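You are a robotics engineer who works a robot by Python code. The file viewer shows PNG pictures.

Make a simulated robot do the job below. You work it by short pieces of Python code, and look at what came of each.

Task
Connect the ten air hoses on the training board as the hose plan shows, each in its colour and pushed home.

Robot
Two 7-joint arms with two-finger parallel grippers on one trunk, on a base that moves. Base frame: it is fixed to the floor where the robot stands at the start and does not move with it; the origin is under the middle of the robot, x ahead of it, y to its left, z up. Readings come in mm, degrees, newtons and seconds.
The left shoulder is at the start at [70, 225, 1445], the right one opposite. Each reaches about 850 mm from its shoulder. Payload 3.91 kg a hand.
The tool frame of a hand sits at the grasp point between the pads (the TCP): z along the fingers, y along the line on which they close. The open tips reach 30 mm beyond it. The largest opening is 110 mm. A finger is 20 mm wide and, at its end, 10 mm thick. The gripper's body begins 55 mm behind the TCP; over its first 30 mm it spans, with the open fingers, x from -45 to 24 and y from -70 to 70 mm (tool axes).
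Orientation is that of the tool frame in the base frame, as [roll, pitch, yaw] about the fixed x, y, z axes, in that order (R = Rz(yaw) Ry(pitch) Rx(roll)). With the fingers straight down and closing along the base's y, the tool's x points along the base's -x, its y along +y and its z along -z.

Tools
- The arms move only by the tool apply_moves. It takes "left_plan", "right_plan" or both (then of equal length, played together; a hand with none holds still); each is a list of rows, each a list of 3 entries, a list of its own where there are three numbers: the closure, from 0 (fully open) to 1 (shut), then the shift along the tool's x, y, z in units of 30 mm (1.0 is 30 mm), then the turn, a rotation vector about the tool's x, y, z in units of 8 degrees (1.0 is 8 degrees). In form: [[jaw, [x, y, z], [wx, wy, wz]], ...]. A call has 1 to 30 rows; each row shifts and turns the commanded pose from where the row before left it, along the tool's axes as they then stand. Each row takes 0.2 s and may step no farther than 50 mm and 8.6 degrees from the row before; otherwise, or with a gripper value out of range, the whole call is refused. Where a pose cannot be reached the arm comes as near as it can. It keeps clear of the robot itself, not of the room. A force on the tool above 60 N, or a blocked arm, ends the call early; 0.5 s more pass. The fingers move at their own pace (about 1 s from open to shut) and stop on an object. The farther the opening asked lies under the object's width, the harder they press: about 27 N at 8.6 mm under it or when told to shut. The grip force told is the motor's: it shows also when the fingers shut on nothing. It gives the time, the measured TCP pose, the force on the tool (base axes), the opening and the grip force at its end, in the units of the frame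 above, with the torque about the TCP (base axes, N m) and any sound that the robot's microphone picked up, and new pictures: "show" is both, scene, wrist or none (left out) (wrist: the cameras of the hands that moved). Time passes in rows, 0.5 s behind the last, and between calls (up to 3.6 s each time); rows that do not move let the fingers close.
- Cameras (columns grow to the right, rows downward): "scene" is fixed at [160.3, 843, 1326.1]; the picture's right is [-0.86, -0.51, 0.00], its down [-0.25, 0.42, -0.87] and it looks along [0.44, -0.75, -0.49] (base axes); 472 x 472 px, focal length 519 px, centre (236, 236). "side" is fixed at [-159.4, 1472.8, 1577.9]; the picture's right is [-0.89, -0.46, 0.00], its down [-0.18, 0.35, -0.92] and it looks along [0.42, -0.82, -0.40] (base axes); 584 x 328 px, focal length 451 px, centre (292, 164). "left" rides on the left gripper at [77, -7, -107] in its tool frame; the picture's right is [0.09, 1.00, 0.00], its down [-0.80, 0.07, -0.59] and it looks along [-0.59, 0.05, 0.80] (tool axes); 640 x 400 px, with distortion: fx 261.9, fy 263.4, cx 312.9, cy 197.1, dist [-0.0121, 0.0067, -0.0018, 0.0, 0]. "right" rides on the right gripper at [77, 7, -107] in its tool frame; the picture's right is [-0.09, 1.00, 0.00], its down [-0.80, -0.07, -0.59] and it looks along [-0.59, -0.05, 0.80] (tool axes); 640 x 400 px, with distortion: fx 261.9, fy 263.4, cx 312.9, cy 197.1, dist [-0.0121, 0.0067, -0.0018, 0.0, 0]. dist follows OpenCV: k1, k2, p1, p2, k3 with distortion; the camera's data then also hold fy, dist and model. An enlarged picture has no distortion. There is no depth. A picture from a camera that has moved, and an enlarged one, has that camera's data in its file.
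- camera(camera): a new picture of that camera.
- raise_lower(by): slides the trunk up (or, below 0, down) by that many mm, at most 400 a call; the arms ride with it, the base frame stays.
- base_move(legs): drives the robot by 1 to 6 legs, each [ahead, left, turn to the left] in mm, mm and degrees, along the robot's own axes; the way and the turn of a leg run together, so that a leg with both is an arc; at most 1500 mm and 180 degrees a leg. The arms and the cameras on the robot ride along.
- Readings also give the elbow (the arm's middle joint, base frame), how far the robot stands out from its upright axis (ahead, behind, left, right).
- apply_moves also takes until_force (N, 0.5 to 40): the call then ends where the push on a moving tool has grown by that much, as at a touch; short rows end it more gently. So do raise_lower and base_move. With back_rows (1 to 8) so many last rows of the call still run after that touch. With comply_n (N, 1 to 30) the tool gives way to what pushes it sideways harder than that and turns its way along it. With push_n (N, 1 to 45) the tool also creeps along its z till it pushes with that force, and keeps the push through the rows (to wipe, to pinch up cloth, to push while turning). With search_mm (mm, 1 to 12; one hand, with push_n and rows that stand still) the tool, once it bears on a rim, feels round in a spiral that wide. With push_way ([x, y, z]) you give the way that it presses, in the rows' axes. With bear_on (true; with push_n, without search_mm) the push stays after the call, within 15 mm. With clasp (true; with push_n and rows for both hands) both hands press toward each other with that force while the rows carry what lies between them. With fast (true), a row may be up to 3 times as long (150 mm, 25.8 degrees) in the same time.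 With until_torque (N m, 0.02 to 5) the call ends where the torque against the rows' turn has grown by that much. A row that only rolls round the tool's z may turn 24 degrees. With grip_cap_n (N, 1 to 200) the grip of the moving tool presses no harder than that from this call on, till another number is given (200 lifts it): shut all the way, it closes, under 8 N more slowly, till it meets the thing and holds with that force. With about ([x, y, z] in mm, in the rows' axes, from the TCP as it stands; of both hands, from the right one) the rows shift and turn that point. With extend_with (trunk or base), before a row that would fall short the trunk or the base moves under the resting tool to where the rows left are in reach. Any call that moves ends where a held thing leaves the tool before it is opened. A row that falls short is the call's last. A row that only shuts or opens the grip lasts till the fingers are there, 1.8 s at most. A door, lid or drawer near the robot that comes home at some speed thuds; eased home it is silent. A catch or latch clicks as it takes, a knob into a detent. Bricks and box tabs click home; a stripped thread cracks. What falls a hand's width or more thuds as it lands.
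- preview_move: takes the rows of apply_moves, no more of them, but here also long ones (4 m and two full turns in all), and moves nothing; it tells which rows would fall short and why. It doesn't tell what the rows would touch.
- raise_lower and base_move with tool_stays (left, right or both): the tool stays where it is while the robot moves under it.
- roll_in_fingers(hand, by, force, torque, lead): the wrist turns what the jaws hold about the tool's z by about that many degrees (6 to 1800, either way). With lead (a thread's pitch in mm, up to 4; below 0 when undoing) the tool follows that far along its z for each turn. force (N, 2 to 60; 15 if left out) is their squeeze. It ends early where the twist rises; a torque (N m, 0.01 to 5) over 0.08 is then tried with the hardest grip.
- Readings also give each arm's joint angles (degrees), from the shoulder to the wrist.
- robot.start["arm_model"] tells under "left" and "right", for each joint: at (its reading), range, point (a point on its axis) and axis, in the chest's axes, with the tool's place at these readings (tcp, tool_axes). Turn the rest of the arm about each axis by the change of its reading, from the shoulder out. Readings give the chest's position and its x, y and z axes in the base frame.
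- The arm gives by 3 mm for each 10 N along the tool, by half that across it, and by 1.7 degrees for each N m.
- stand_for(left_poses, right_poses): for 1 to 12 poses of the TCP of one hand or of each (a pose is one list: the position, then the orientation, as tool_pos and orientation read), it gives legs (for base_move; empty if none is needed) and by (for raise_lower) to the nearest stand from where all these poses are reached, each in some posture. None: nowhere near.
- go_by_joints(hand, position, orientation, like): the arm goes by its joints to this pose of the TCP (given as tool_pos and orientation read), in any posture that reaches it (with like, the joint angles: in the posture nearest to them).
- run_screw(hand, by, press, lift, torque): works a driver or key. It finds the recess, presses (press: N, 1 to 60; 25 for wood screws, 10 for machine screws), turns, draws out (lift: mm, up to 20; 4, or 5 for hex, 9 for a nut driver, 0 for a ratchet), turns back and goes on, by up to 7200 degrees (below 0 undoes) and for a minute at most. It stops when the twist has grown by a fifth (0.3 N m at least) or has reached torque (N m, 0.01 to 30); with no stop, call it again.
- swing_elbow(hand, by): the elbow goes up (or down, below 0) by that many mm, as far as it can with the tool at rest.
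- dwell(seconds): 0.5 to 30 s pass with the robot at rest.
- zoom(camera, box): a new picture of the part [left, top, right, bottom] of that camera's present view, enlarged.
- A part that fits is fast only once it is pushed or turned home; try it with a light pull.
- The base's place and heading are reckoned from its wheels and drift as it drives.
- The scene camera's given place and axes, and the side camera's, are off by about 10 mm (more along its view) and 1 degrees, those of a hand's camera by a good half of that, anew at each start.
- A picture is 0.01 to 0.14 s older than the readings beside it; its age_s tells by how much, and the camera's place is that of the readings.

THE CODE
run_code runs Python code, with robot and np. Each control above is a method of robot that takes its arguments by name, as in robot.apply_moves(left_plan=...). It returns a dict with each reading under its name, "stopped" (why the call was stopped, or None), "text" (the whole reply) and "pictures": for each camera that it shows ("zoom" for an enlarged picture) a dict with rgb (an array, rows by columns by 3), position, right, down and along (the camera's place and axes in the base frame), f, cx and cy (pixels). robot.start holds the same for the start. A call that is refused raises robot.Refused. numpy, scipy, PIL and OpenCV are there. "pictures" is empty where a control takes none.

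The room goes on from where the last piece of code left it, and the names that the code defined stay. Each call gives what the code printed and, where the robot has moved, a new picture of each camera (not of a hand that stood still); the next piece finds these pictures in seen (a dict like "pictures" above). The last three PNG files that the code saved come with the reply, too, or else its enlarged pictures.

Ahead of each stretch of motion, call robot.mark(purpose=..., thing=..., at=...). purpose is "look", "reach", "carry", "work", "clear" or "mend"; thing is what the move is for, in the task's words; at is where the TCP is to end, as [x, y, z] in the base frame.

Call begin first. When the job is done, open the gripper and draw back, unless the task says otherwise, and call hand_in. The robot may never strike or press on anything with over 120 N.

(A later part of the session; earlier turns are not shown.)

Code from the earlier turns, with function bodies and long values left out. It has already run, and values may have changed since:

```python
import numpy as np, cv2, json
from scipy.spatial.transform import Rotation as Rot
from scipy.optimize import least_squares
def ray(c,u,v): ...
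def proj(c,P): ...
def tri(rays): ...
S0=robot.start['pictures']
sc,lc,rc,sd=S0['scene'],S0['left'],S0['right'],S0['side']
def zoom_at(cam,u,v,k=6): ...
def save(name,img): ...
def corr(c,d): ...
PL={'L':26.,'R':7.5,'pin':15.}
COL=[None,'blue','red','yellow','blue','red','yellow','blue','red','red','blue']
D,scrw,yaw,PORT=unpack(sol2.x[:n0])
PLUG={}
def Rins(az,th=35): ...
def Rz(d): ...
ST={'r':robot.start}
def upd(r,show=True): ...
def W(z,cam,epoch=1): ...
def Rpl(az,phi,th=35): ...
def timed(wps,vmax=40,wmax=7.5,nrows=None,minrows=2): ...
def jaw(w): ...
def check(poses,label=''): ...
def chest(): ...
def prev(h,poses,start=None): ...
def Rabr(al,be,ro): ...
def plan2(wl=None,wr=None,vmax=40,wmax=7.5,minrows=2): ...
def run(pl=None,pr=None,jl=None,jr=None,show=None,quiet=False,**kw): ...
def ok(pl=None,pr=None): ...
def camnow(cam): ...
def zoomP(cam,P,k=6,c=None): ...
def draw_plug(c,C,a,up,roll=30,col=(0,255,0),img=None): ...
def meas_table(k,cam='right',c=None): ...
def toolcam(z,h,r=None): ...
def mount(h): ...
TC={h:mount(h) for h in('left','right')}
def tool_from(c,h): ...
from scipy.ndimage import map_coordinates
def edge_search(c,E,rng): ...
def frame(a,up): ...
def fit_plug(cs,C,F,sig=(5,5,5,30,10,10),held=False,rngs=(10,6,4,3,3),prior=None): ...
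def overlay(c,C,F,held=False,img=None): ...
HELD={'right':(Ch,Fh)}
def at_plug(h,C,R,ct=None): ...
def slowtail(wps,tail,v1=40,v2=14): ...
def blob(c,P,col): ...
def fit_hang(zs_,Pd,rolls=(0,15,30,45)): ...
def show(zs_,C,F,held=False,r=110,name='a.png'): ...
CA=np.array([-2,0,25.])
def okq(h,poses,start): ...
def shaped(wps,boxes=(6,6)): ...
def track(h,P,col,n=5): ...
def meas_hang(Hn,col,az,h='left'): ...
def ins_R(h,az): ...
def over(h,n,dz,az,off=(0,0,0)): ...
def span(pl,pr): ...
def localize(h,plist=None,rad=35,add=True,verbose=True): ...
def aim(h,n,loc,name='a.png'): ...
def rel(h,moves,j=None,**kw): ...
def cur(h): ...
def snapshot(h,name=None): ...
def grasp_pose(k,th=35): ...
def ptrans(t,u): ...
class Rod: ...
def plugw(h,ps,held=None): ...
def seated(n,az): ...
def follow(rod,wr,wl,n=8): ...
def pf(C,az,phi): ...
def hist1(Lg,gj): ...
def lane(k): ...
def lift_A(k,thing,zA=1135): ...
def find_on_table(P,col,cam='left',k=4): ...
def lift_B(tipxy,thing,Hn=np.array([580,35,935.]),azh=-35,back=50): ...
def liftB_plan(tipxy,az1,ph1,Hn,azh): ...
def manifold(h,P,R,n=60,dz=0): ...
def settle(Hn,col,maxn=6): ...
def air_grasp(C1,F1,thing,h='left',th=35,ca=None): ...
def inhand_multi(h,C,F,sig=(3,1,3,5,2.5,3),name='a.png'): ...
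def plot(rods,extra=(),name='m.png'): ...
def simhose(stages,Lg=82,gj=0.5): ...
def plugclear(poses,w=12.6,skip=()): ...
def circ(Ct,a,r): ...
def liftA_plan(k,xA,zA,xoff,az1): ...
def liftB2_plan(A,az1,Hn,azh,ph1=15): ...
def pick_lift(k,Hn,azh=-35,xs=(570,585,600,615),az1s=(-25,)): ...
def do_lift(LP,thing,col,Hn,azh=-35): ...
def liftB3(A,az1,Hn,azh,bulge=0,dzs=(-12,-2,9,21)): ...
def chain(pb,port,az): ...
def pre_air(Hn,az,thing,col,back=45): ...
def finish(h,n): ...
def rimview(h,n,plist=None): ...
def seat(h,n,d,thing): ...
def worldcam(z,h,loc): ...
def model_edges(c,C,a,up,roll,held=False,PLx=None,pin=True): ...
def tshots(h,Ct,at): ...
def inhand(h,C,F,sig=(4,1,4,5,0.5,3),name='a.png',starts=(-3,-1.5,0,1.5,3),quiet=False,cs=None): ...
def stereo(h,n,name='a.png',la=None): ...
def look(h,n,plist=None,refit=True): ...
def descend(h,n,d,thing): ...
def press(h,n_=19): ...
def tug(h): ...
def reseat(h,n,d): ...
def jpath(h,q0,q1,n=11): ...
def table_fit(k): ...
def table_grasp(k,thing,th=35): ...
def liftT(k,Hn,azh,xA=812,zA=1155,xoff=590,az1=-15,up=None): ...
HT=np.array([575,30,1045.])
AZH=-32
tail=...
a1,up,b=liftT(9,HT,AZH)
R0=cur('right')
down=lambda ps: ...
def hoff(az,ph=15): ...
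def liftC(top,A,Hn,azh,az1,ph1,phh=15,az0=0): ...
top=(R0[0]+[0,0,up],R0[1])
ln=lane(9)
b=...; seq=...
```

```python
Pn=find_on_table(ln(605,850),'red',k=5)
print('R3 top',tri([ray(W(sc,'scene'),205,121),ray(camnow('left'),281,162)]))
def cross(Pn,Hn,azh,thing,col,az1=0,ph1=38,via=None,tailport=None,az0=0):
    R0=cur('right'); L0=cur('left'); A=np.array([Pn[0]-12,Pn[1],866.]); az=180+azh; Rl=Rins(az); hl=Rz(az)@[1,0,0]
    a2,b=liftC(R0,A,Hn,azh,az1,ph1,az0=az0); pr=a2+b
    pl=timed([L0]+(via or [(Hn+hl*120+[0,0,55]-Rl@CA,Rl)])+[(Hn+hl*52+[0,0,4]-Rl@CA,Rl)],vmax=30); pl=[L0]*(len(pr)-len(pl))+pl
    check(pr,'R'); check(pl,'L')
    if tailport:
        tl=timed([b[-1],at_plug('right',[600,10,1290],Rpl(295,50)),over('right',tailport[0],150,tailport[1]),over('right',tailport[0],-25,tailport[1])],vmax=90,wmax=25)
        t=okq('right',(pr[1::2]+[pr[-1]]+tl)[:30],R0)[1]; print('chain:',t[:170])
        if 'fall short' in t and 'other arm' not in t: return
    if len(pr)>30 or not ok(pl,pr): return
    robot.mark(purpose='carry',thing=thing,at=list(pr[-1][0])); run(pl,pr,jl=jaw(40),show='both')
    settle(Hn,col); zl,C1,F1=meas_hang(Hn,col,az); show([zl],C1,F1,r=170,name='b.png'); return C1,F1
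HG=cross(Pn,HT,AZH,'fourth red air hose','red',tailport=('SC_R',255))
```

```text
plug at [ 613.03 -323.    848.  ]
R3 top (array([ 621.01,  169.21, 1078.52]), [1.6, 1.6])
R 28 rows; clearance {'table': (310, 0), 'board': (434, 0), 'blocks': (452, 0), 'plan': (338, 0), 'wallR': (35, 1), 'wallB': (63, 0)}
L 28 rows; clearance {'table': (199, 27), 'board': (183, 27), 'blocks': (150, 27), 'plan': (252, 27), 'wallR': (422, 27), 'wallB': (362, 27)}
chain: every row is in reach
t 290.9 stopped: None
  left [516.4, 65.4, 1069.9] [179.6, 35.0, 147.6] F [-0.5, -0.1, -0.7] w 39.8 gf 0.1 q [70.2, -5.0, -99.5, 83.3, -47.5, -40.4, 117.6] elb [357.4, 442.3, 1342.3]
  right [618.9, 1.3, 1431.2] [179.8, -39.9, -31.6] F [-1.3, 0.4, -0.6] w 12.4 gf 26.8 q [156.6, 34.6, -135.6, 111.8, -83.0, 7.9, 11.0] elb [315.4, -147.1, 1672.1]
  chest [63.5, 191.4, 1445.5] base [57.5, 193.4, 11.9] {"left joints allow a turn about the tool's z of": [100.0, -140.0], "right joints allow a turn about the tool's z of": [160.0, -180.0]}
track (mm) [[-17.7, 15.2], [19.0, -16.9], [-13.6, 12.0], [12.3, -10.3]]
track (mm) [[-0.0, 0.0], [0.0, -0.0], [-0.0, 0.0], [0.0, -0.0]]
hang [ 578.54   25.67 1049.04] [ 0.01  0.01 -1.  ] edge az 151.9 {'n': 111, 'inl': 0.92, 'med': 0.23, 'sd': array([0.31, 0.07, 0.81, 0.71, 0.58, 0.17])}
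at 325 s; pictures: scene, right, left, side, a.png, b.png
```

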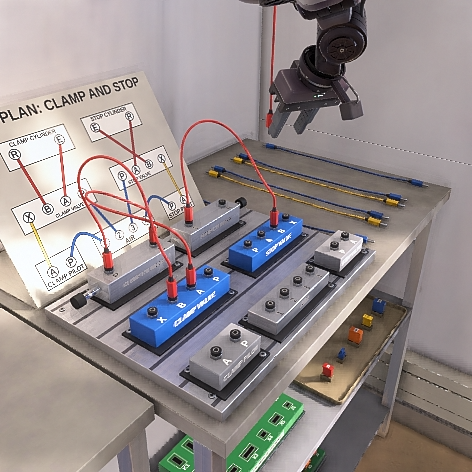

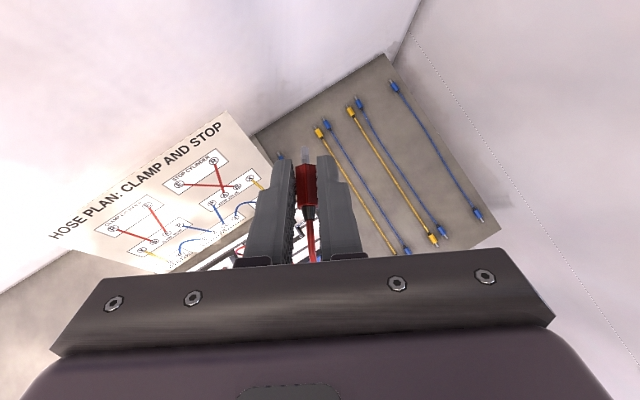

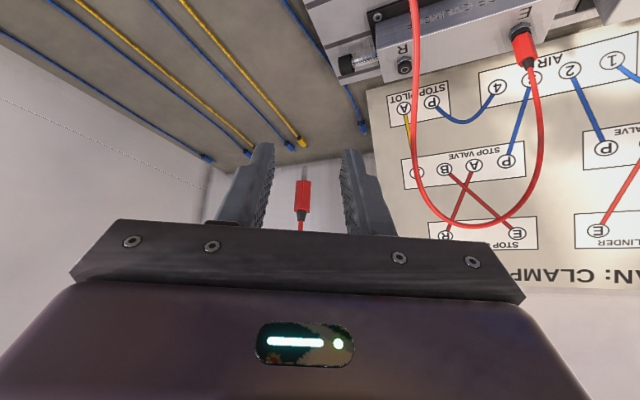

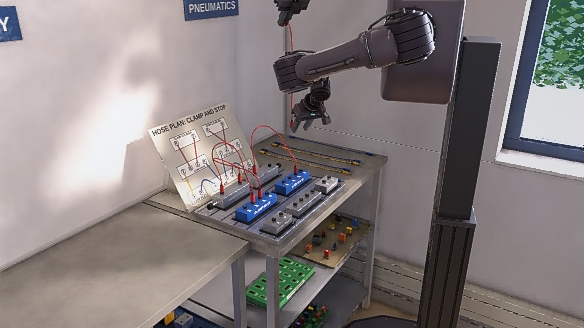

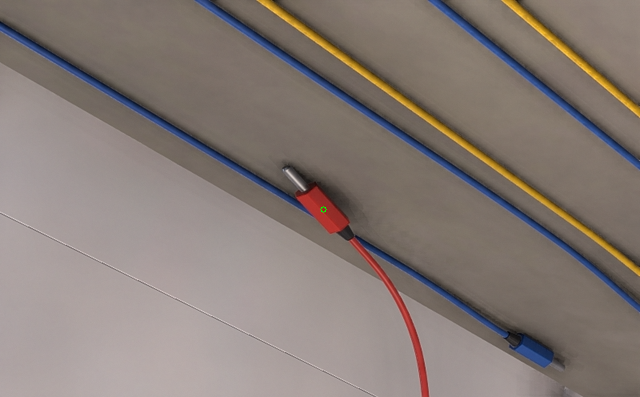

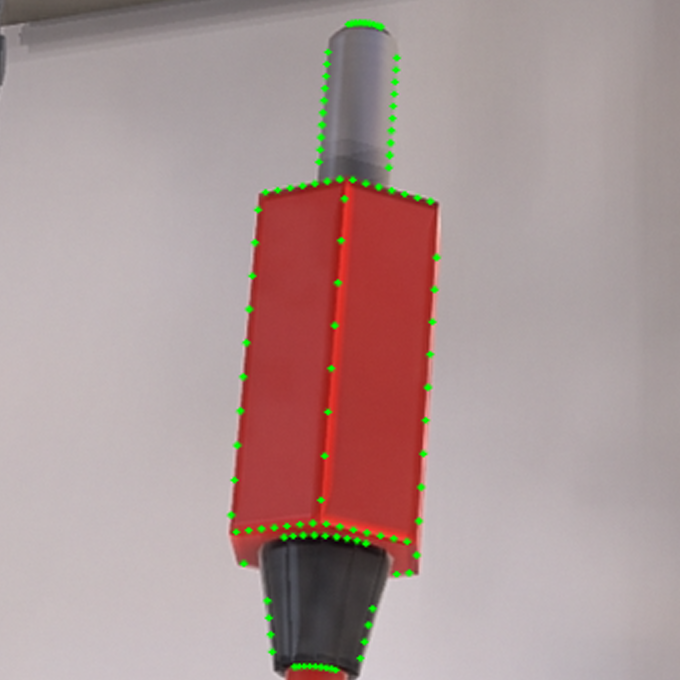

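```python
def inhand_multi(h,C,F,name='a.png'): return inhand(h,C,F,sig=(4,1,4,5,0.8,3),name=name,starts=(-2,0,2))
air_grasp(*HG,'fourth red air hose, second plug')
```

```text
6 rows; clearance {'table': (199, 3), 'board': (183, 3), 'blocks': (149, 5), 'plan': (209, 4), 'wallR': (391, 4), 'wallB': (314, 5)}
t 326.6 stopped: None
  left [563.4, 33.8, 1069.1] [-179.5, 34.9, 152.2] F [0.1, -0.2, 0.8] w 12.6 gf 27.1 q [69.0, -13.7, -97.2, 66.5, -46.1, -36.8, 114.0] elb [357.8, 392.4, 1341.3]
  right [618.6, 2.2, 1431.0] [179.8, -39.9, -31.6] F [-0.6, -0.4, -0.2] w 12.4 gf 27.6 q [156.5, 34.5, -135.5, 111.8, -83.0, 8.0, 11.2] elb [314.6, -145.8, 1673.9]
  chest [63.5, 191.1, 1445.5] base [57.5, 193.4, 11.9] {"left joints allow a turn about the tool's z of": [60.0, -110.0]}
expected in tool [-3.72 -0.46 25.8 ] [0.57 0.02 0.82]
left in hand [-3.   -0.04 25.79] angle 34.6 side -0.4 tip [11.76 -0.22 47.19] {'n': 86, 'inl': 0.88, 'med': 0.4, 'sd': array([0.36, 0.07, 0.71, 0.97, 0.51, 0.2 ])} [0.0, 0.0, -2.6, 3.4]
at 327 s; pictures: scene, left, side, a.png
```

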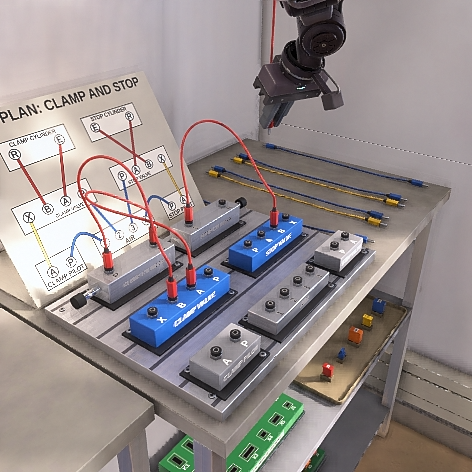

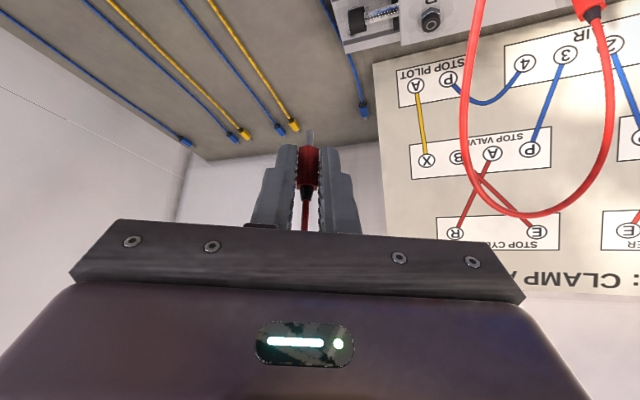

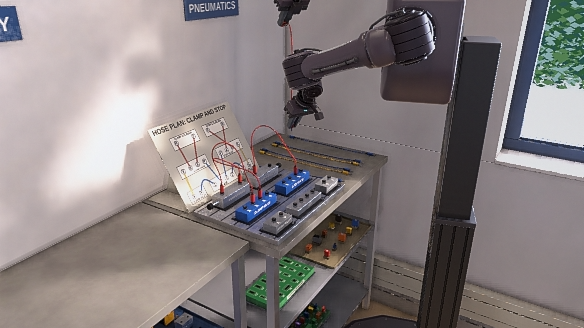

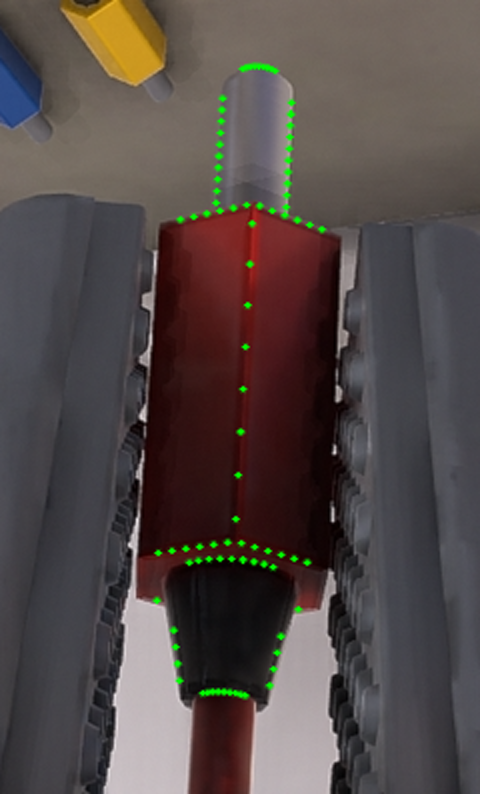

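```python
L0,R0=cur('left'),cur('right'); azl=170; hl=Rz(azl)@[1,0,0]
wl=[L0,at_plug('left',[490,70,1045],Rins(160)),over('left','SV_A',60,azl,off=hl*52+[0,-15,0]),over('left','SV_A',20,azl,off=hl*20),over('left','SV_A',13,azl)]
wr=[R0,at_plug('right',[605,-5,1290],Rpl(300,45)),over('right','SC_R',245,265,off=(-30,-75,0))]
pl,pr=plan2(wl,wr,vmax=30); check(pl,'L'); check(pr,'R'); span(pl,pr); print(plugclear(pl),plugclear([over('left','SV_A',-14,azl)],24))
if ok(pl+[over('left','SV_A',-25,azl)],pr+[pr[-1]]):
    robot.mark(purpose='carry',thing='fourth red air hose to stop valve A',at=list(pl[-1][0]))
    run(pl,pr,show='both'); d=look('left','SV_A'); sh,sdir,la=stereo('left','SV_A',la=ST['loc'])
```

```text
L 15 rows; clearance {'table': (90, 14), 'board': (74, 14), 'blocks': (40, 14), 'plan': (218, 0), 'wallR': (394, 0), 'wallB': (324, 0)}
R 15 rows; clearance {'table': (325, 14), 'board': (309, 14), 'blocks': (278, 14), 'plan': (249, 14), 'wallR': (261, 14), 'wallB': (236, 8)}
span [336, 323, 308, 296, 287, 282, 283, 286, 292, 299, 305, 303, 298, 290, 285]
(np.float64(18.7), 'SV_B', 14) (np.float64(10.9), 'SV_B', 0)
t 330.1 stopped: None
  left [498.7, 163.8, 959.5] [179.2, 34.6, 169.6] F [-0.2, -0.7, -0.5] w 12.6 gf 27.5 q [63.8, 1.9, -112.9, 83.2, -36.4, -51.3, 132.3] elb [337.6, 471.6, 1303.9]
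  right [597.1, 7.6, 1193.6] [-179.7, 34.8, -95.2] F [0.2, -0.1, -0.5] w 12.4 gf 27.1 q [115.9, 74.1, -125.6, 103.1, -51.1, 27.6, 51.9] elb [320.8, -273.3, 1476.1]
  chest [62.3, 190.9, 1443.8] base [57.5, 193.4, 11.9] {"left joints allow a turn about the tool's z of": [90.0, -170.0], "right joints allow a turn about the tool's z of": [120.0, -220.0]}
left in hand [-2.87 -0.03 25.64] angle 34.5 side -0.4 tip [11.88 -0.2  47.05] {'n': 87, 'inl': 0.79, 'med': 0.38, 'sd': array([0.28, 0.07, 0.55, 0.99, 0.37, 0.21])} [0.0, 0.0]
loc left ['CV_P', 'SV_X', 'SV_A', 'SV_P'] corr [-2.55 -0.24 -0.5   0.01  0.03  0.02] res [0.1 0.1 0.1 0.3] sd [0.26 0.18 0.15]
tip->port (base) [  0.32   1.23 -12.56] plug axis [ 0.  0. -1.]
loc right ['CV_P', 'SV_A', 'A4'] corr [-0.45 -1.28 -0.3   0.04  0.11  0.05] res [0.5 0.8 0.3] sd [0.77 0.77 0.82]
side view shift (np.int64(10), np.float64(1.2627746135860451), np.float64(-0.16069275469111105)) along [-0.97 -0.22 -0.  ]
at 330 s; pictures: scene, right, left, side, b.png, a.png
```

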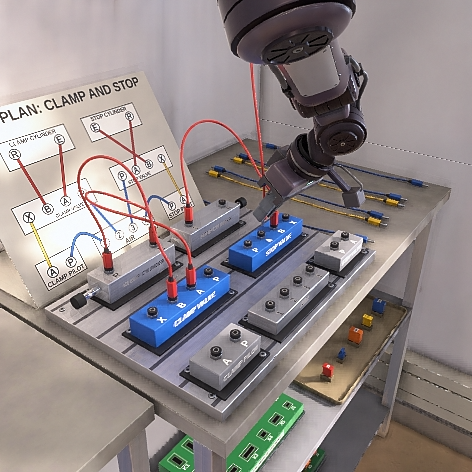

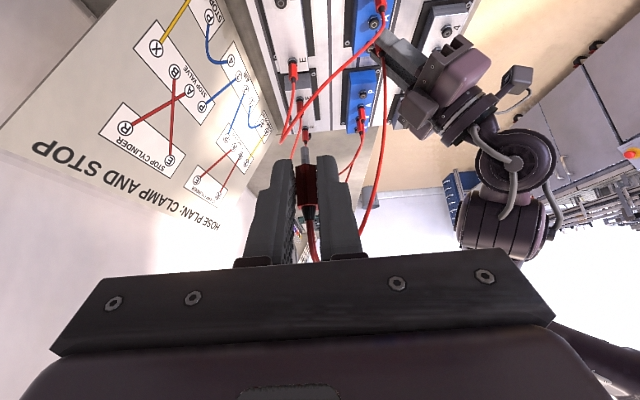

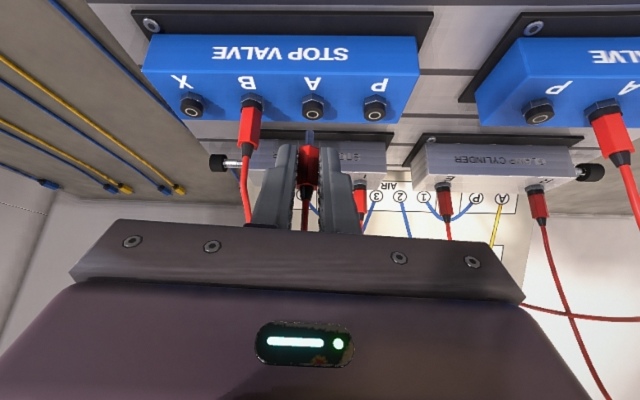

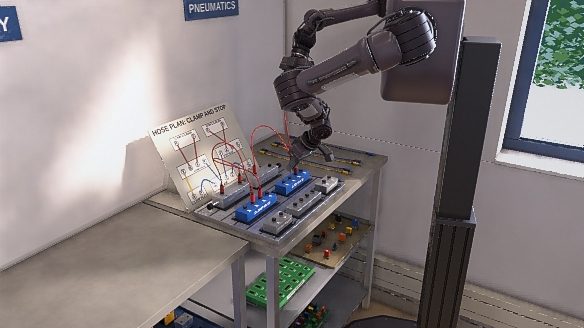

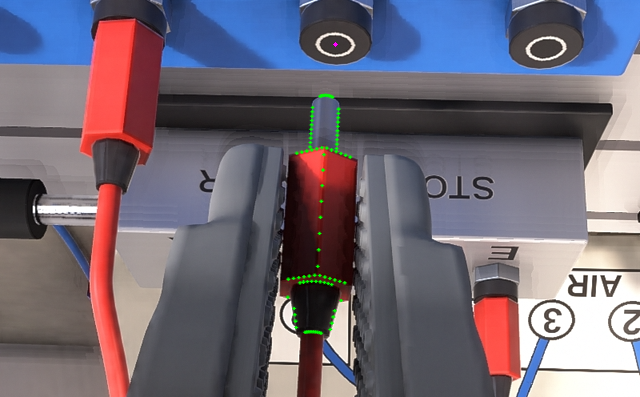

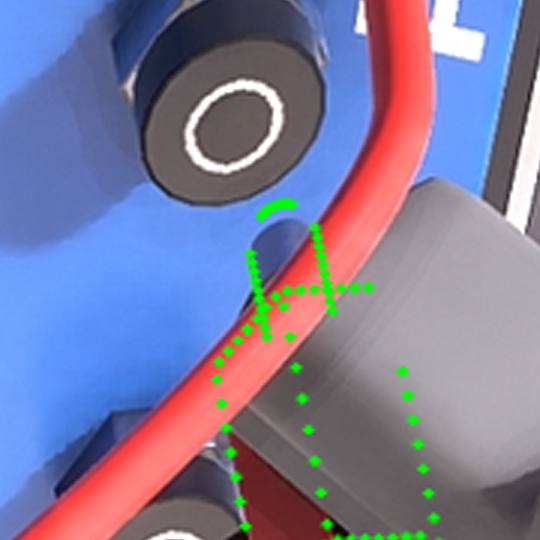

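```python
seat('left','SV_A',d-0.8*sh*sdir*[1,1,0]+[0,0,-0.6],'fourth red air hose into stop valve A')
```

```text
t 332.1 stop stopped in row 7 ( depth ~9.3 F [-1.2, -1.5, -0.4]
t 333.3 stop: None | moved [-1.01 -0.31 -4.96] turn [-0.17 -0.75  0.26] F [-2.0, 2.8, 15.6] T [0.03, -0.08, 0.07] w 12.6 {'left_mean force': [-1.63, 2.4, 11.08], 'right_mean force': [0.12, -0.14, -0.13], 'heard': 'snap'}
t 334.0 stop: None | moved [-0.05 -0.15  0.85] turn [ 0.1   0.54 -0.17] F [0.1, -0.4, -1.0] T [-0.02, -0.01, 0.01] w 12.6 {}
t 335.2 stop: None | moved [0.46 0.33 0.02] turn [ 0.06  0.32 -0.17] F [0.7, -0.7, -3.3] T [-0.03, 0.12, 0.0] w 12.6 {}
SEATED SV_A
at 335 s; pictures: scene, left, side, a.png
```

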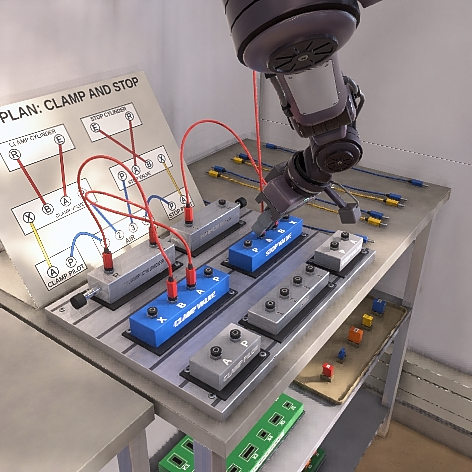

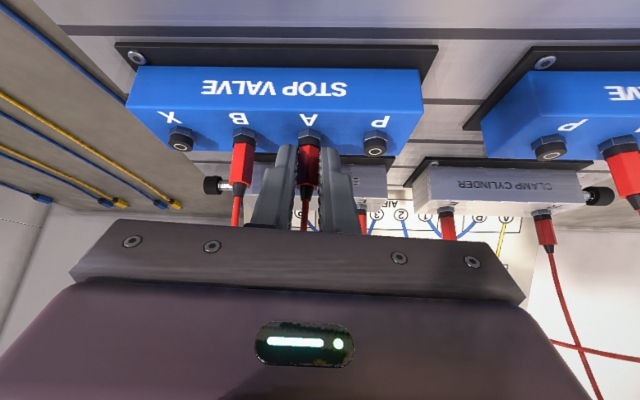

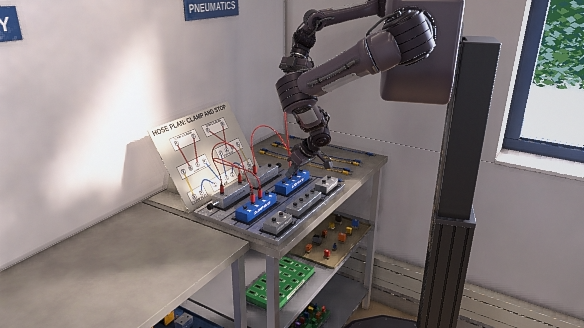

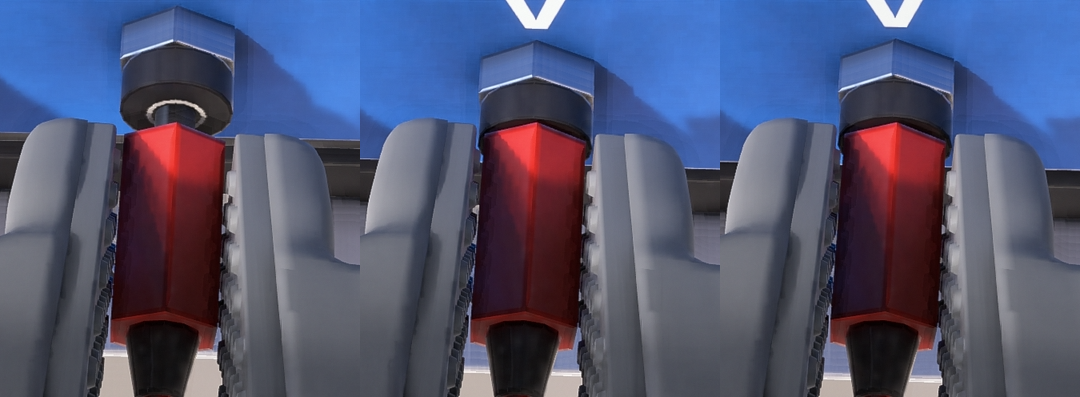

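```python
def second(h,n,az,wps,wback,thing,w_open=24,delay=3,vmax=30,ster=True):
    """hand h goes over port n while the other hand lets go and draws back"""
    o='left' if h=='right' else 'right'; A0,B0=cur(h),cur(o)
    pb=[B0]+timed([B0,(B0[0]-B0[1][:,2]*45,B0[1])]+wback,vmax=34); pa=timed([A0]+wps+[over(h,n,13,az)],vmax=vmax)
    N=max(len(pb),len(pa)+delay); pb=pb+[pb[-1]]*(N-len(pb)); pa=[A0]*(N-len(pa))+pa
    check(pa,h); check(pb,o); print(plugclear(pa+[over(h,n,-14,az)]),plugclear(pb[2:],w_open),plugclear([over(h,n,-14,az)],24))
    P={h:pa,o:pb}; J={h:None,o:[jaw(w_open)]*5+[jaw(40 if o=='left' else 26)]*(N-5)}; X={h:pa+[over(h,n,-25,az)],o:pb+[pb[-1]]}
    if not ok(X['left'],X['right']): return
    robot.mark(purpose='carry',thing=thing,at=list(pa[-1][0])); run(P['left'],P['right'],jl=J['left'],jr=J['right'],show='both')
    return measure(h,n,ster)
def measure(h,n,ster=True):
    d=look(h,n); ST['st']=None
    if ster:
        try: sh,sdir,la=stereo(h,n,la=ST['loc']); ST['st']=(sh,sdir)
        except Exception as e: print('no side view',repr(e))
    p,R=ST['loc'][:2]; Ch,Fh=HELD[h]; v=R@(Ch+26*Fh[:,0]-corr({**S0[h],**TC[h]},D[h])['position']); ST['v']=v/np.linalg.norm(v)
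    return d
def dfinal(d,use_side):
    v=ST['v']; k=0.8     # the one-camera fit puts the plug about this much too far
    if use_side and ST['st']: sh,sdir=ST['st']; ks=-sh/(v@sdir); print('side view says',round(ks,2)); k=0.75*ks+0.25*k
    return d+k*v
d=second('right','SC_R',262,[over('right','SC_R',60,262,off=(-8,-45,0))],[(np.array([425,185,1040.]),Rins(165))],'fourth red air hose to stop cylinder R')
```

```text
right 14 rows; clearance {'table': (93, 13), 'board': (77, 13), 'blocks': (38, 13), 'plan': (109, 13), 'wallR': (261, 0), 'wallB': (226, 13)}
left 14 rows; clearance {'table': (63, 0), 'board': (47, 0), 'blocks': (13, 0), 'plan': (210, 0), 'wallR': (514, 0), 'wallB': (395, 0)}
(np.float64(85.5), 'SC_E', 14) (np.float64(17.0), 'SV_A', 0) (np.float64(85.7), 'SC_E', 0)
t 339.6 stopped: None
  left [424.2, 184.6, 1041.2] [-180.0, 35.4, 164.9] F [0.8, 0.2, 0.0] w 39.7 gf 0.1 q [64.3, 12.8, -104.2, 109.3, -54.5, -61.9, 141.1] elb [330.4, 528.5, 1313.0]
  right [624.9, 84.6, 962.5] [180.0, 34.8, -97.8] F [-0.1, 0.4, 0.3] w 12.4 gf 26.9 q [74.6, 47.6, -119.5, 75.8, -20.1, 20.5, 55.0] elb [412.6, -177.3, 1377.4]
  chest [62.6, 191.7, 1444.6] base [57.5, 193.4, 11.9] {"left joints allow a turn about the tool's z of": [140.0, -210.0], "right joints allow a turn about the tool's z of": [220.0, -240.0]}
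right in hand [-7.43 -0.01 25.75] angle 35.3 side -0.2 tip [ 7.6  -0.09 46.97] {'n': 85, 'inl': 0.81, 'med': 0.39, 'sd': array([0.21, 0.06, 0.52, 1.04, 0.4 , 0.17])} [0.0, 0.0]
loc right ['SV_X', 'SV_P', 'CP_P', 'A4', 'A3', 'A2'] corr [-0.6  -1.89 -1.63  0.13  0.17  0.03] res [0.5 0.1 0.3 0.4 0.2 0.4] sd [0.26 0.31 0.38]
tip->port (base) [  1.8    1.54 -11.73] plug axis [-0.   -0.01 -1.  ]
loc left ['SC_R', 'CV_P', 'CV_X', 'SV_X', 'SV_P'] corr [-1.49 -0.89 -0.14  0.    0.06  0.03] res [0.1 0.2 0.1 0.2 0.1] sd [0.3 0.3 0.3]
side view shift (np.int64(20), np.float64(-0.33665756838185557), np.float64(-0.03834607869623535)) along [ 0.32  0.95 -0.01]
at 340 s; pictures: scene, right, left, side, b.png, a.png
```

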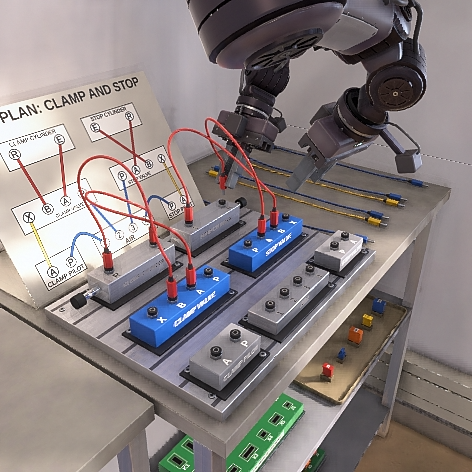

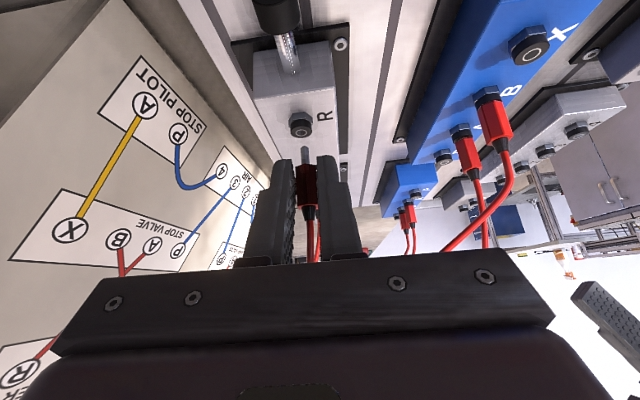

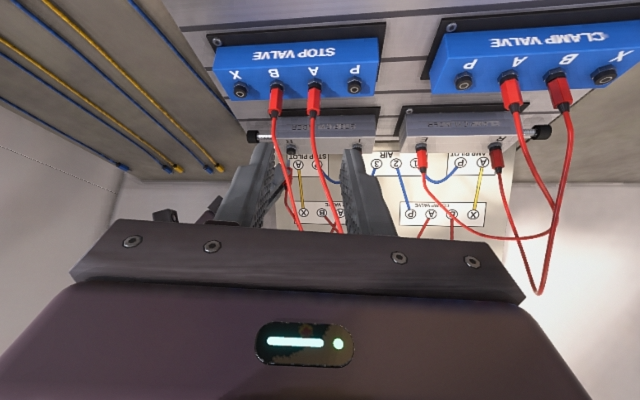

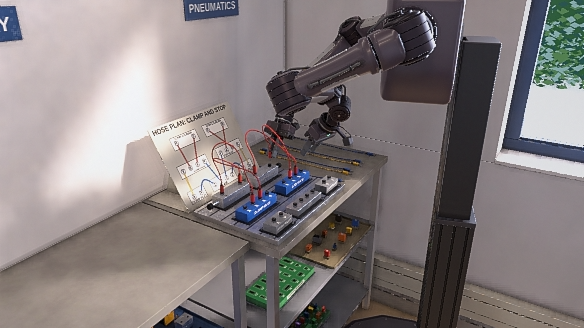

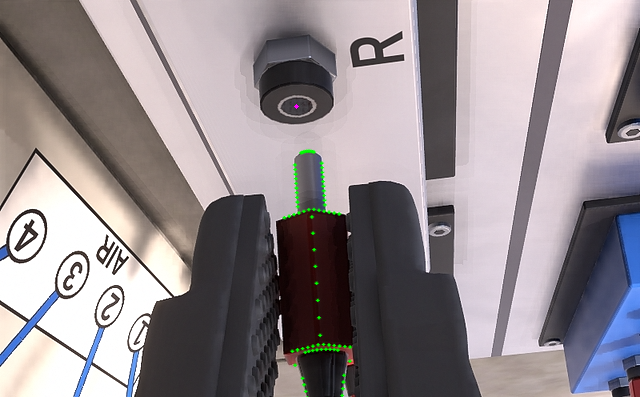

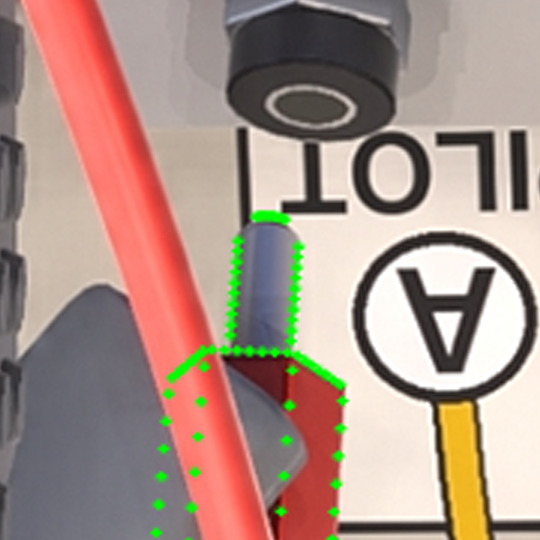

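```python
seat('right','SC_R',dfinal(d,True)+[-0.15,0,0],'fourth red air hose into stop cylinder R')
```

```text
side view says 0.39
t 341.5 stop stopped in row 6 ( depth ~9.8 F [1.1, 1.8, -2.4]
t 342.8 stop: None | moved [-0.61 -0.85 -5.12] turn [ 0.93 -0.39  0.09] F [-2.8, -1.2, 17.3] T [0.28, 0.12, 0.05] w 12.4 {'left_mean force': [-0.1, 0.01, -0.22], 'right_mean force': [-1.39, -0.88, 10.63], 'heard': 'snap'}
t 343.5 stop: None | moved [0.8  0.92 0.31] turn [-1.08  0.19  0.09] F [-0.5, 0.8, -1.5] T [0.1, 0.04, 0.01] w 12.4 {}
t 344.0 stop: None | moved [-0.48 -0.06  0.21] turn [-0.15  0.25 -0.42] F [0.4, 1.2, -4.7] T [0.0, 0.0, 0.0] w 12.4 {}
SEATED SC_R
at 344 s; pictures: scene, right, side, a.png
```

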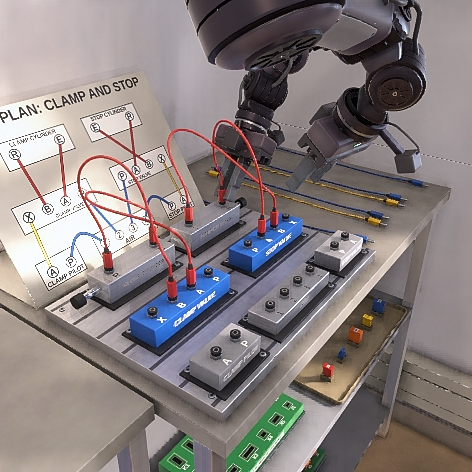

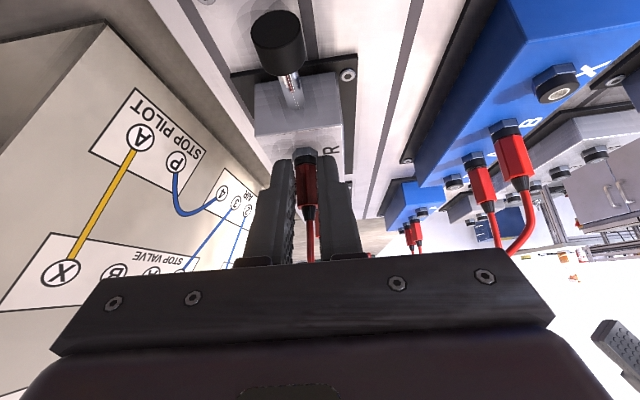

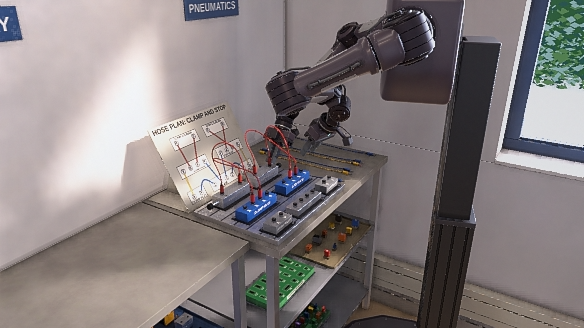

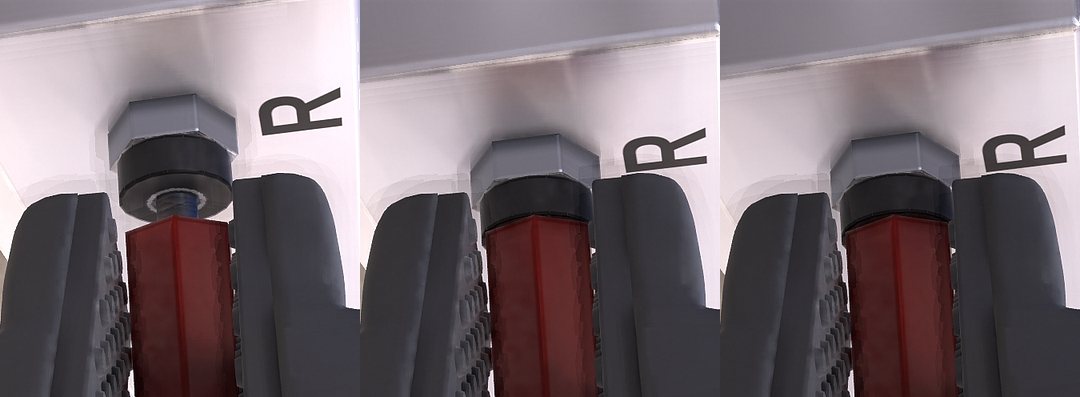

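```python
def goto_next(h,k,drop,thing,mids=(),wl=None,w_open=24):
    """hand h lets go; the right hand goes to hose k, the left to its waiting place; then the trunk sinks"""
    L0,R0=cur('left'),cur('right'); Pg,Rg=grasp_pose((k,'f')); dz=np.array([0,0,drop]); pre=(Pg+[-22,0,50]+dz,Rg)
    back=lambda S:[S,(S[0]-S[1][:,2]*45,S[1])]
    wr=(back(R0) if h=='right' else [R0])+list(mids)+[pre]
    wl=(back(L0) if h=='left' else [L0])+(wl or [(np.array([425,215,1090.])+dz,Rins(152))])
    pr=timed(wr); pl=timed(wl,vmax=32); n=max(len(pr),len(pl)); pl=timed(wl,vmax=32,nrows=max(len(pl),n-6)); pr=timed(wr,nrows=n)
    pl=[L0]+(pl+[pl[-1]]*(n-len(pl)) if h=='left' else [L0]*(n-len(pl))+pl); pr=[R0]+pr
    check(pl,'L'); check(pr,'R'); print(plugclear(pr[2:],w_open),plugclear(pl[2:],w_open),'gap',min(int(np.linalg.norm(a[0]-b[0])) for a,b in zip(pl,pr)))
    if len(pr)>30 or not ok(pl+[pl[-1]],pr+[(Pg+dz,Rg)]): return
    robot.mark(purpose='reach',thing=thing,at=list(Pg)); N=len(pr)
    run(pl,pr,jr=[jaw(w_open)]*5+[jaw(26)]*(N-5) if h=='right' else jaw(26),jl=[jaw(w_open)]*5+[jaw(40)]*(N-5) if h=='left' else jaw(40))
    if drop and not ST['r']['stopped']: upd(robot.raise_lower(by=-float(drop)))
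    return True
goto_next('right',4,80,'first blue air hose',mids=[(np.array([660,-50,1030.]),Rpl(305,45))])
```

```text
L 22 rows; clearance {'table': (173, 0), 'board': (157, 0), 'blocks': (128, 0), 'plan': (331, 6), 'wallR': (528, 0), 'wallB': (468, 18)}
R 22 rows; clearance {'table': (67, 0), 'board': (51, 0), 'blocks': (11, 0), 'plan': (95, 0), 'wallR': (223, 21), 'wallB': (105, 21)}
(np.float64(23.9), 'SC_R', 0) (np.float64(110.8), 'SV_A', 4) gap 245
t 349.4 stopped: None
  left [423.6, 212.1, 1170.1] [-180.0, 34.9, 151.9] F [0.3, -0.2, 0.7] w 39.7 gf 0.1 q [78.1, 21.7, -90.1, 126.7, -74.2, -42.7, 146.6] elb [332.2, 573.9, 1386.8]
  right [758.3, -149.0, 998.6] [179.8, -54.9, -5.2] F [-1.1, -0.4, 0.6] w 25.5 gf 0.0 q [70.8, 58.6, -122.8, 72.4, 8.0, -26.3, -64.7] elb [374.2, -226.9, 1378.1]
  chest [62.0, 192.4, 1444.1] base [57.5, 193.4, 11.9] {"left joints allow a turn about the tool's z of": [350.0, -30.0], "right joints allow a turn about the tool's z of": [360.0, -120.0]}
t 351.0 stopped: None
  left [423.4, 213.0, 1090.2] [179.9, 34.8, 151.9] F [0.4, 0.8, -0.1] w 39.7 gf 0.1 q [78.8, 21.6, -90.8, 126.7, -73.6, -42.5, 146.7] elb [333.4, 574.0, 1308.6]
  right [757.5, -149.6, 920.7] [-179.5, -55.2, -5.8] F [0.5, 0.4, -0.6] w 25.5 gf 0.0 q [69.7, 58.7, -121.6, 72.2, 8.5, -26.1, -65.3] elb [372.3, -223.2, 1296.4]
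  chest [61.1, 191.4, 1366.2] base [57.5, 193.4, 11.9] {}
at 351 s; pictures: scene, right, left, side
```

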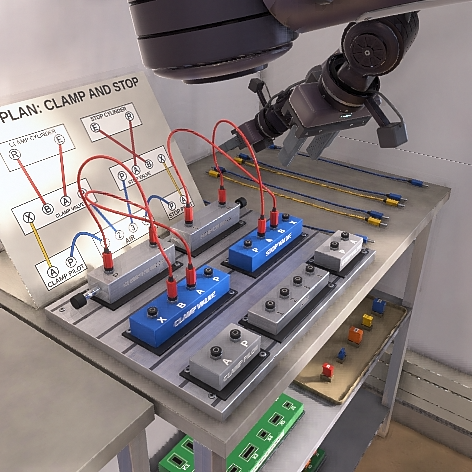

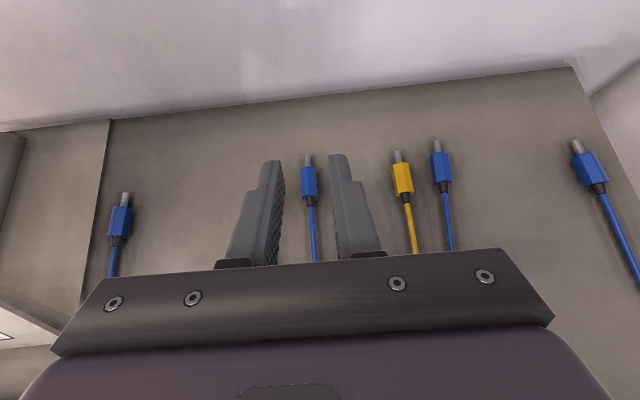

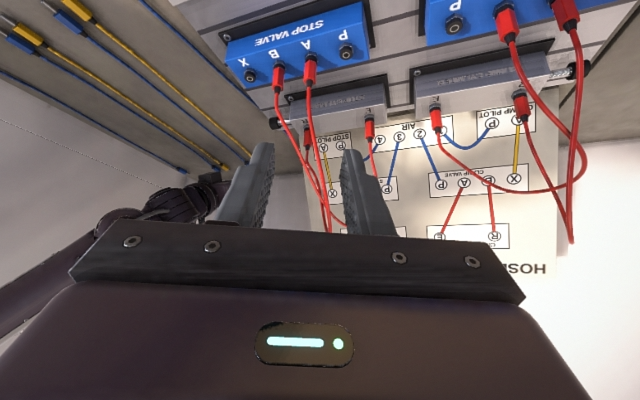

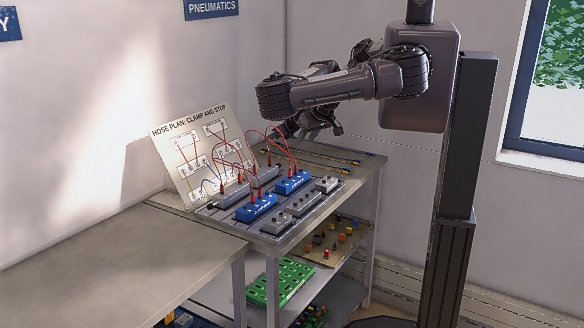

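```python
table_grasp((4,'f'),'first blue air hose, first plug')
def draw_up(k,thing,xA=812,zA=1155):
    ln=lane(k); st=cur('right'); C=st[0]+st[1]@HELD['right'][0]; az0=np.degrees(PLUG[k,'f'][1]); up=ST['r']['trunk travel left (down, up)'][1]-2
    a1=timed([st,at_plug('right',np.r_[C[:2]+[1,0],880],st[1]),at_plug('right',ln(xA,zA-up),Rpl(az0,3))],vmax=36); check(a1)
    if not ok(pr=a1): return
    robot.mark(purpose='carry',thing=thing,at=list(at_plug('right',HT+hoff(AZH),Rpl(AZH,15))[0])); run(pr=a1,quiet=True)
    if ST['r']['stopped']: print(ST['r']['stopped']); return
    upd(robot.raise_lower(by=float(up)))
    return find_on_table(ln(612,850),COL[k],k=4)
if 11.5<ST['r']['right_gripper_width']<14: Pn=draw_up(4,'first blue air hose')
```

```text
(4, 'f') was [ 799.06 -150.15  845.3 ] -5.4 now [ 799.23 -149.95  845.3 ] -5.1 rms 0.68
edge fit [ 799.97 -149.96  843.58] [ 1.   -0.09 -0.  ] {'n': 112, 'inl': 0.89, 'med': 0.42, 'sd': array([0.29, 0.09, 0.71, 0.83, 0.36, 0.19])} [np.float64(843.6), np.float64(843.6), np.float64(843.6)]
height 844.0840688702709 844.7546447656762
 7 rows; clearance {'table': (1, 6), 'board': (101, 6), 'blocks': (160, 1), 'plan': (118, 4), 'wallR': (223, 0), 'wallB': (83, 6)}
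t 353.3 stopped: None
  left [423.2, 213.2, 1089.8] [180.0, 35.0, 152.0] F [0.0, 0.6, 0.2] w 39.7 gf 0.1 q [78.7, 21.4, -90.9, 126.4, -73.5, -42.5, 146.6] elb [333.4, 574.0, 1308.6]
  right [781.9, -148.9, 865.6] [179.9, -55.5, -4.9] F [-1.8, -0.1, 5.2] w 12.9 gf 27.0 q [60.3, 46.6, -119.9, 52.2, 11.2, -20.1, -60.5] elb [395.2, -174.8, 1247.1]
  chest [60.5, 191.4, 1365.3] base [57.4, 193.4, 11.9] {"right joints allow a turn about the tool's z of": [360.0, -130.0]}
right in hand [-8.55 -0.31 30.31] angle 34.6 side -0.8 tip [ 6.2  -0.67 51.72] {'n': 70, 'inl': 0.83, 'med': 0.35, 'sd': array([0.26, 0.1 , 0.59, 1.  , 0.42, 0.23])} [-0.0, -8.7, -5.5, -5.6]
world [ 802.02 -150.46  841.75] corner h -1.0 a -1.1
 9 rows; clearance {'table': (15, 0), 'board': (105, 0), 'blocks': (162, 0), 'plan': (119, 0), 'wallR': (225, 8), 'wallB': (72, 8)}
t 357.1 stopped: None
  left [424.2, 213.6, 1166.9] [179.9, 35.0, 152.0] F [0.3, -0.2, 0.3] w 39.7 gf 0.0 q [78.7, 21.6, -90.9, 126.7, -73.6, -42.6, 146.7] elb [334.5, 574.8, 1387.4]
  right [793.9, -148.8, 1177.4] [179.2, -51.6, -4.4] F [0.3, -0.7, -1.3] w 12.8 gf 27.1 q [94.1, 70.5, -113.0, 86.3, -25.1, -23.7, -66.6] elb [340.9, -263.0, 1442.9]
  chest [61.6, 192.2, 1443.4] base [57.5, 193.4, 11.9] {}
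plug at [ 637.85 -141.87  848.  ]
at 357 s; pictures: scene, right, left, side, b.png, a.png
```

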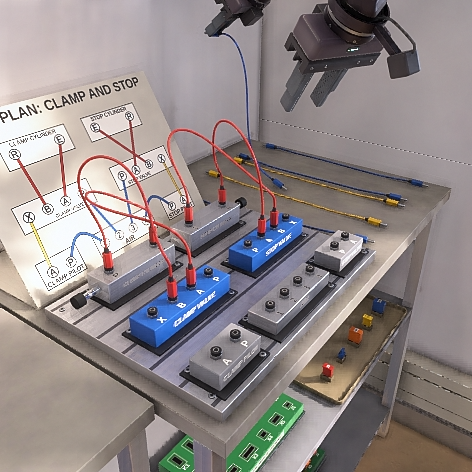

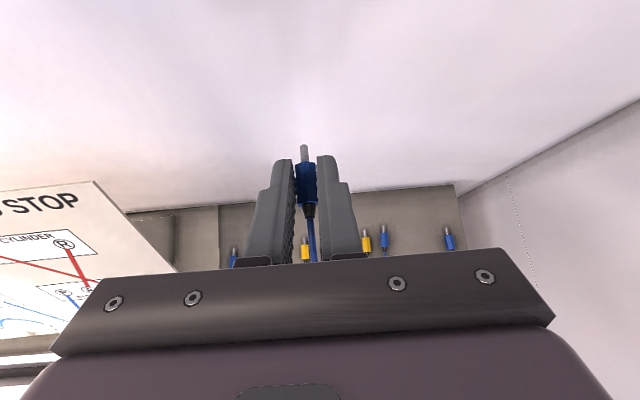

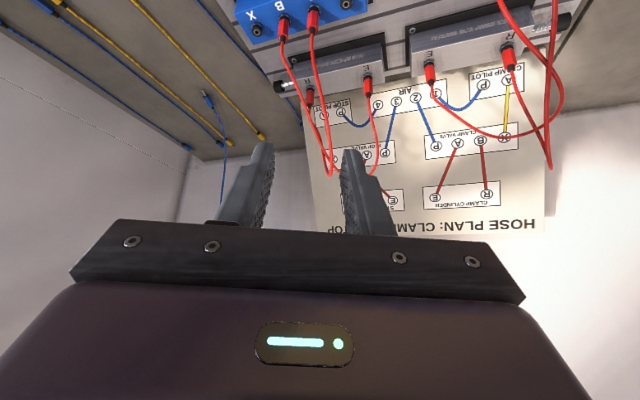

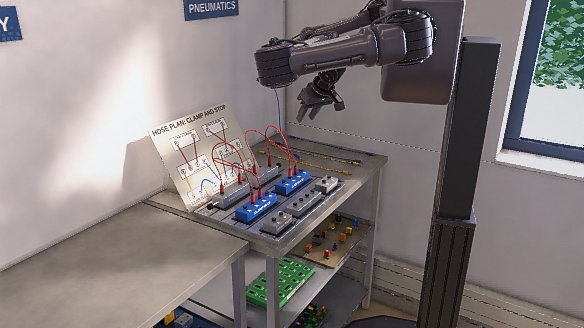

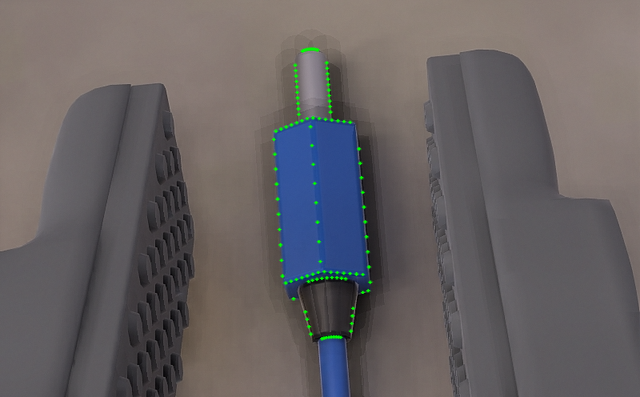

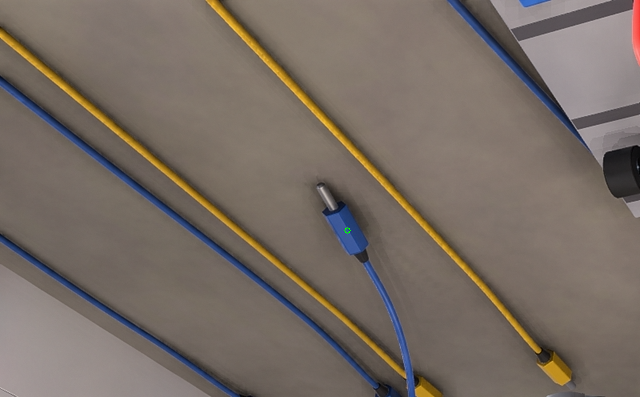

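```python
PL['lbe']=20.25
def chroma(c,col):
    f=cv2.GaussianBlur(c['rgb'].astype(np.float32),(0,0),0.6); r,g,b=f[...,0],f[...,1],f[...,2]
    return {'red':r-(g+b)/2,'blue':b-(r+g)/2,'yellow':(r+g)/2-b}[col]
def steps(c,C,F,col,rng=22):
    """image shifts (px, towards the hose) of the pin/body step and of the boot/hose step"""
    ch=chroma(c,col); a,s,u=F.T; out=[]
    for tag in'fe':
        if tag=='f': X=np.array([C+12*a+s*y+u*(6.93-abs(y)*0.577) for y in(-1.6,-1.1,-0.6,0.6,1.1,1.6)])
        else: X=np.array([C-PL['lbe']*a+s*y+u*np.sqrt(4-y*y) for y in(-1.1,-0.7,-0.25,0.25,0.7,1.1)])
        uv=proj(c,X); t=proj(c,X.mean(0)-a)-proj(c,X.mean(0)); t/=np.linalg.norm(t); k=np.arange(-rng-6,rng+6.01,0.25)
        pts=uv[:,None,:]+k[None,:,None]*t; v=map_coordinates(ch,[pts[...,1],pts[...,0]],order=1,mode='nearest').mean(0)
        g=v[16:]-v[:-16]; j=np.argmax(g[16:-16])+16+8
        lo,hi=v[j-22:j-12].mean(),v[j+12:j+22].mean(); seg=np.clip((v[j-12:j+13]-lo)/(hi-lo),0,1); kk=k[j+12]-np.trapezoid(seg,dx=0.25)
        out.append((X.mean(0),uv.mean(0)+kk*t,t,hi-lo))
    return out
def axial(c,C,F,col):
    for it in range(3):
        st=steps(c,C,F,col,22 if it==0 else 8); L=[(X-C) for X,_,_,_ in st]; base=[uv-proj(c,X) for X,uv,t,_ in st]
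        v=C-c['position']; v/=np.linalg.norm(v)
        s=least_squares(lambda x:[(proj(c,C+x[0]*F[:,0]+x[1]*v+l)-uv)@t for l,(X,uv,t,_) in zip(L,st)],[0,0]); C=C+s.x[0]*F[:,0]+s.x[1]*v
    return C,[round(float(q[3])) for q in st]
HCOL={'right':'blue','left':'blue'}
def inhand(h,C,F,sig=None,name='a.png',starts=None,quiet=False):
    c0=corr({**S0[h],**TC[h]},D[h]); c=toolcam(zoom_at(h,*proj(c0,C+F[:,0]*1.5),k=4.5),h); col=HCOL[h]
    for it in range(2):
        C,q=axial(c,C,F,col)
        for rng in(6,3):   # sideways place and heading from the long edges
            E=[e for e in model_edges(c,C,F[:,0],F[:,2],30,True) if e[2] in'pk']; tg,n,good=edge_search(c,E,rng); Lc=(np.array([e[0] for e in E])-C)@F
            def f(x):
                Fn=F@Rot.from_rotvec([0,0,np.radians(x[1])]).as_matrix(); return np.r_[((proj(c,C+x[0]*F[:,1]+Lc@Fn.T)-tg)*n).sum(1)*good,(C+x[0]*F[:,1])[1]/0.5,np.degrees(Fn[1,0])/1.0]
            x=least_squares(f,[0,0],loss='soft_l1').x; C=C+x[0]*F[:,1]; F=F@Rot.from_rotvec([0,0,np.radians(x[1])]).as_matrix()
    print(h,'in hand',C,'angle %.1f side %.1f'%(np.degrees(np.arctan2(F[0,0],F[2,0])),np.degrees(np.arcsin(F[1,0]))),'tip',C+26*F[:,0],'contrast',q,'corner h %.1f'%((np.array([-10,0,30.])-C)@F[:,2]))
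    if name: save(name,cv2.resize(overlay(c,C,F,True)[:,200:440],None,fx=2,fy=2,interpolation=cv2.INTER_CUBIC))
    HELD[h]=(C,F); return C,F
t_=np.radians(34.6); Fq=frame(np.array([np.sin(t_),0,np.cos(t_)]),np.array([np.cos(t_),0,-np.sin(t_)]))
inhand('right',np.array([-6.5,0,26.]),Fq); inhand('right',np.array([-8.5,0,30.]),Fq,name=None)
```

```text
right in hand [-7.14 -0.09 27.68] angle 34.6 side -1.0 tip [ 7.62 -0.56 49.08] contrast [55, 28] corner h -3.7
right in hand [-7.16 -0.09 27.7 ] angle 34.6 side -1.0 tip [ 7.6  -0.56 49.09] contrast [54, 24] corner h -3.6
at 357 s; pictures: a.png
```

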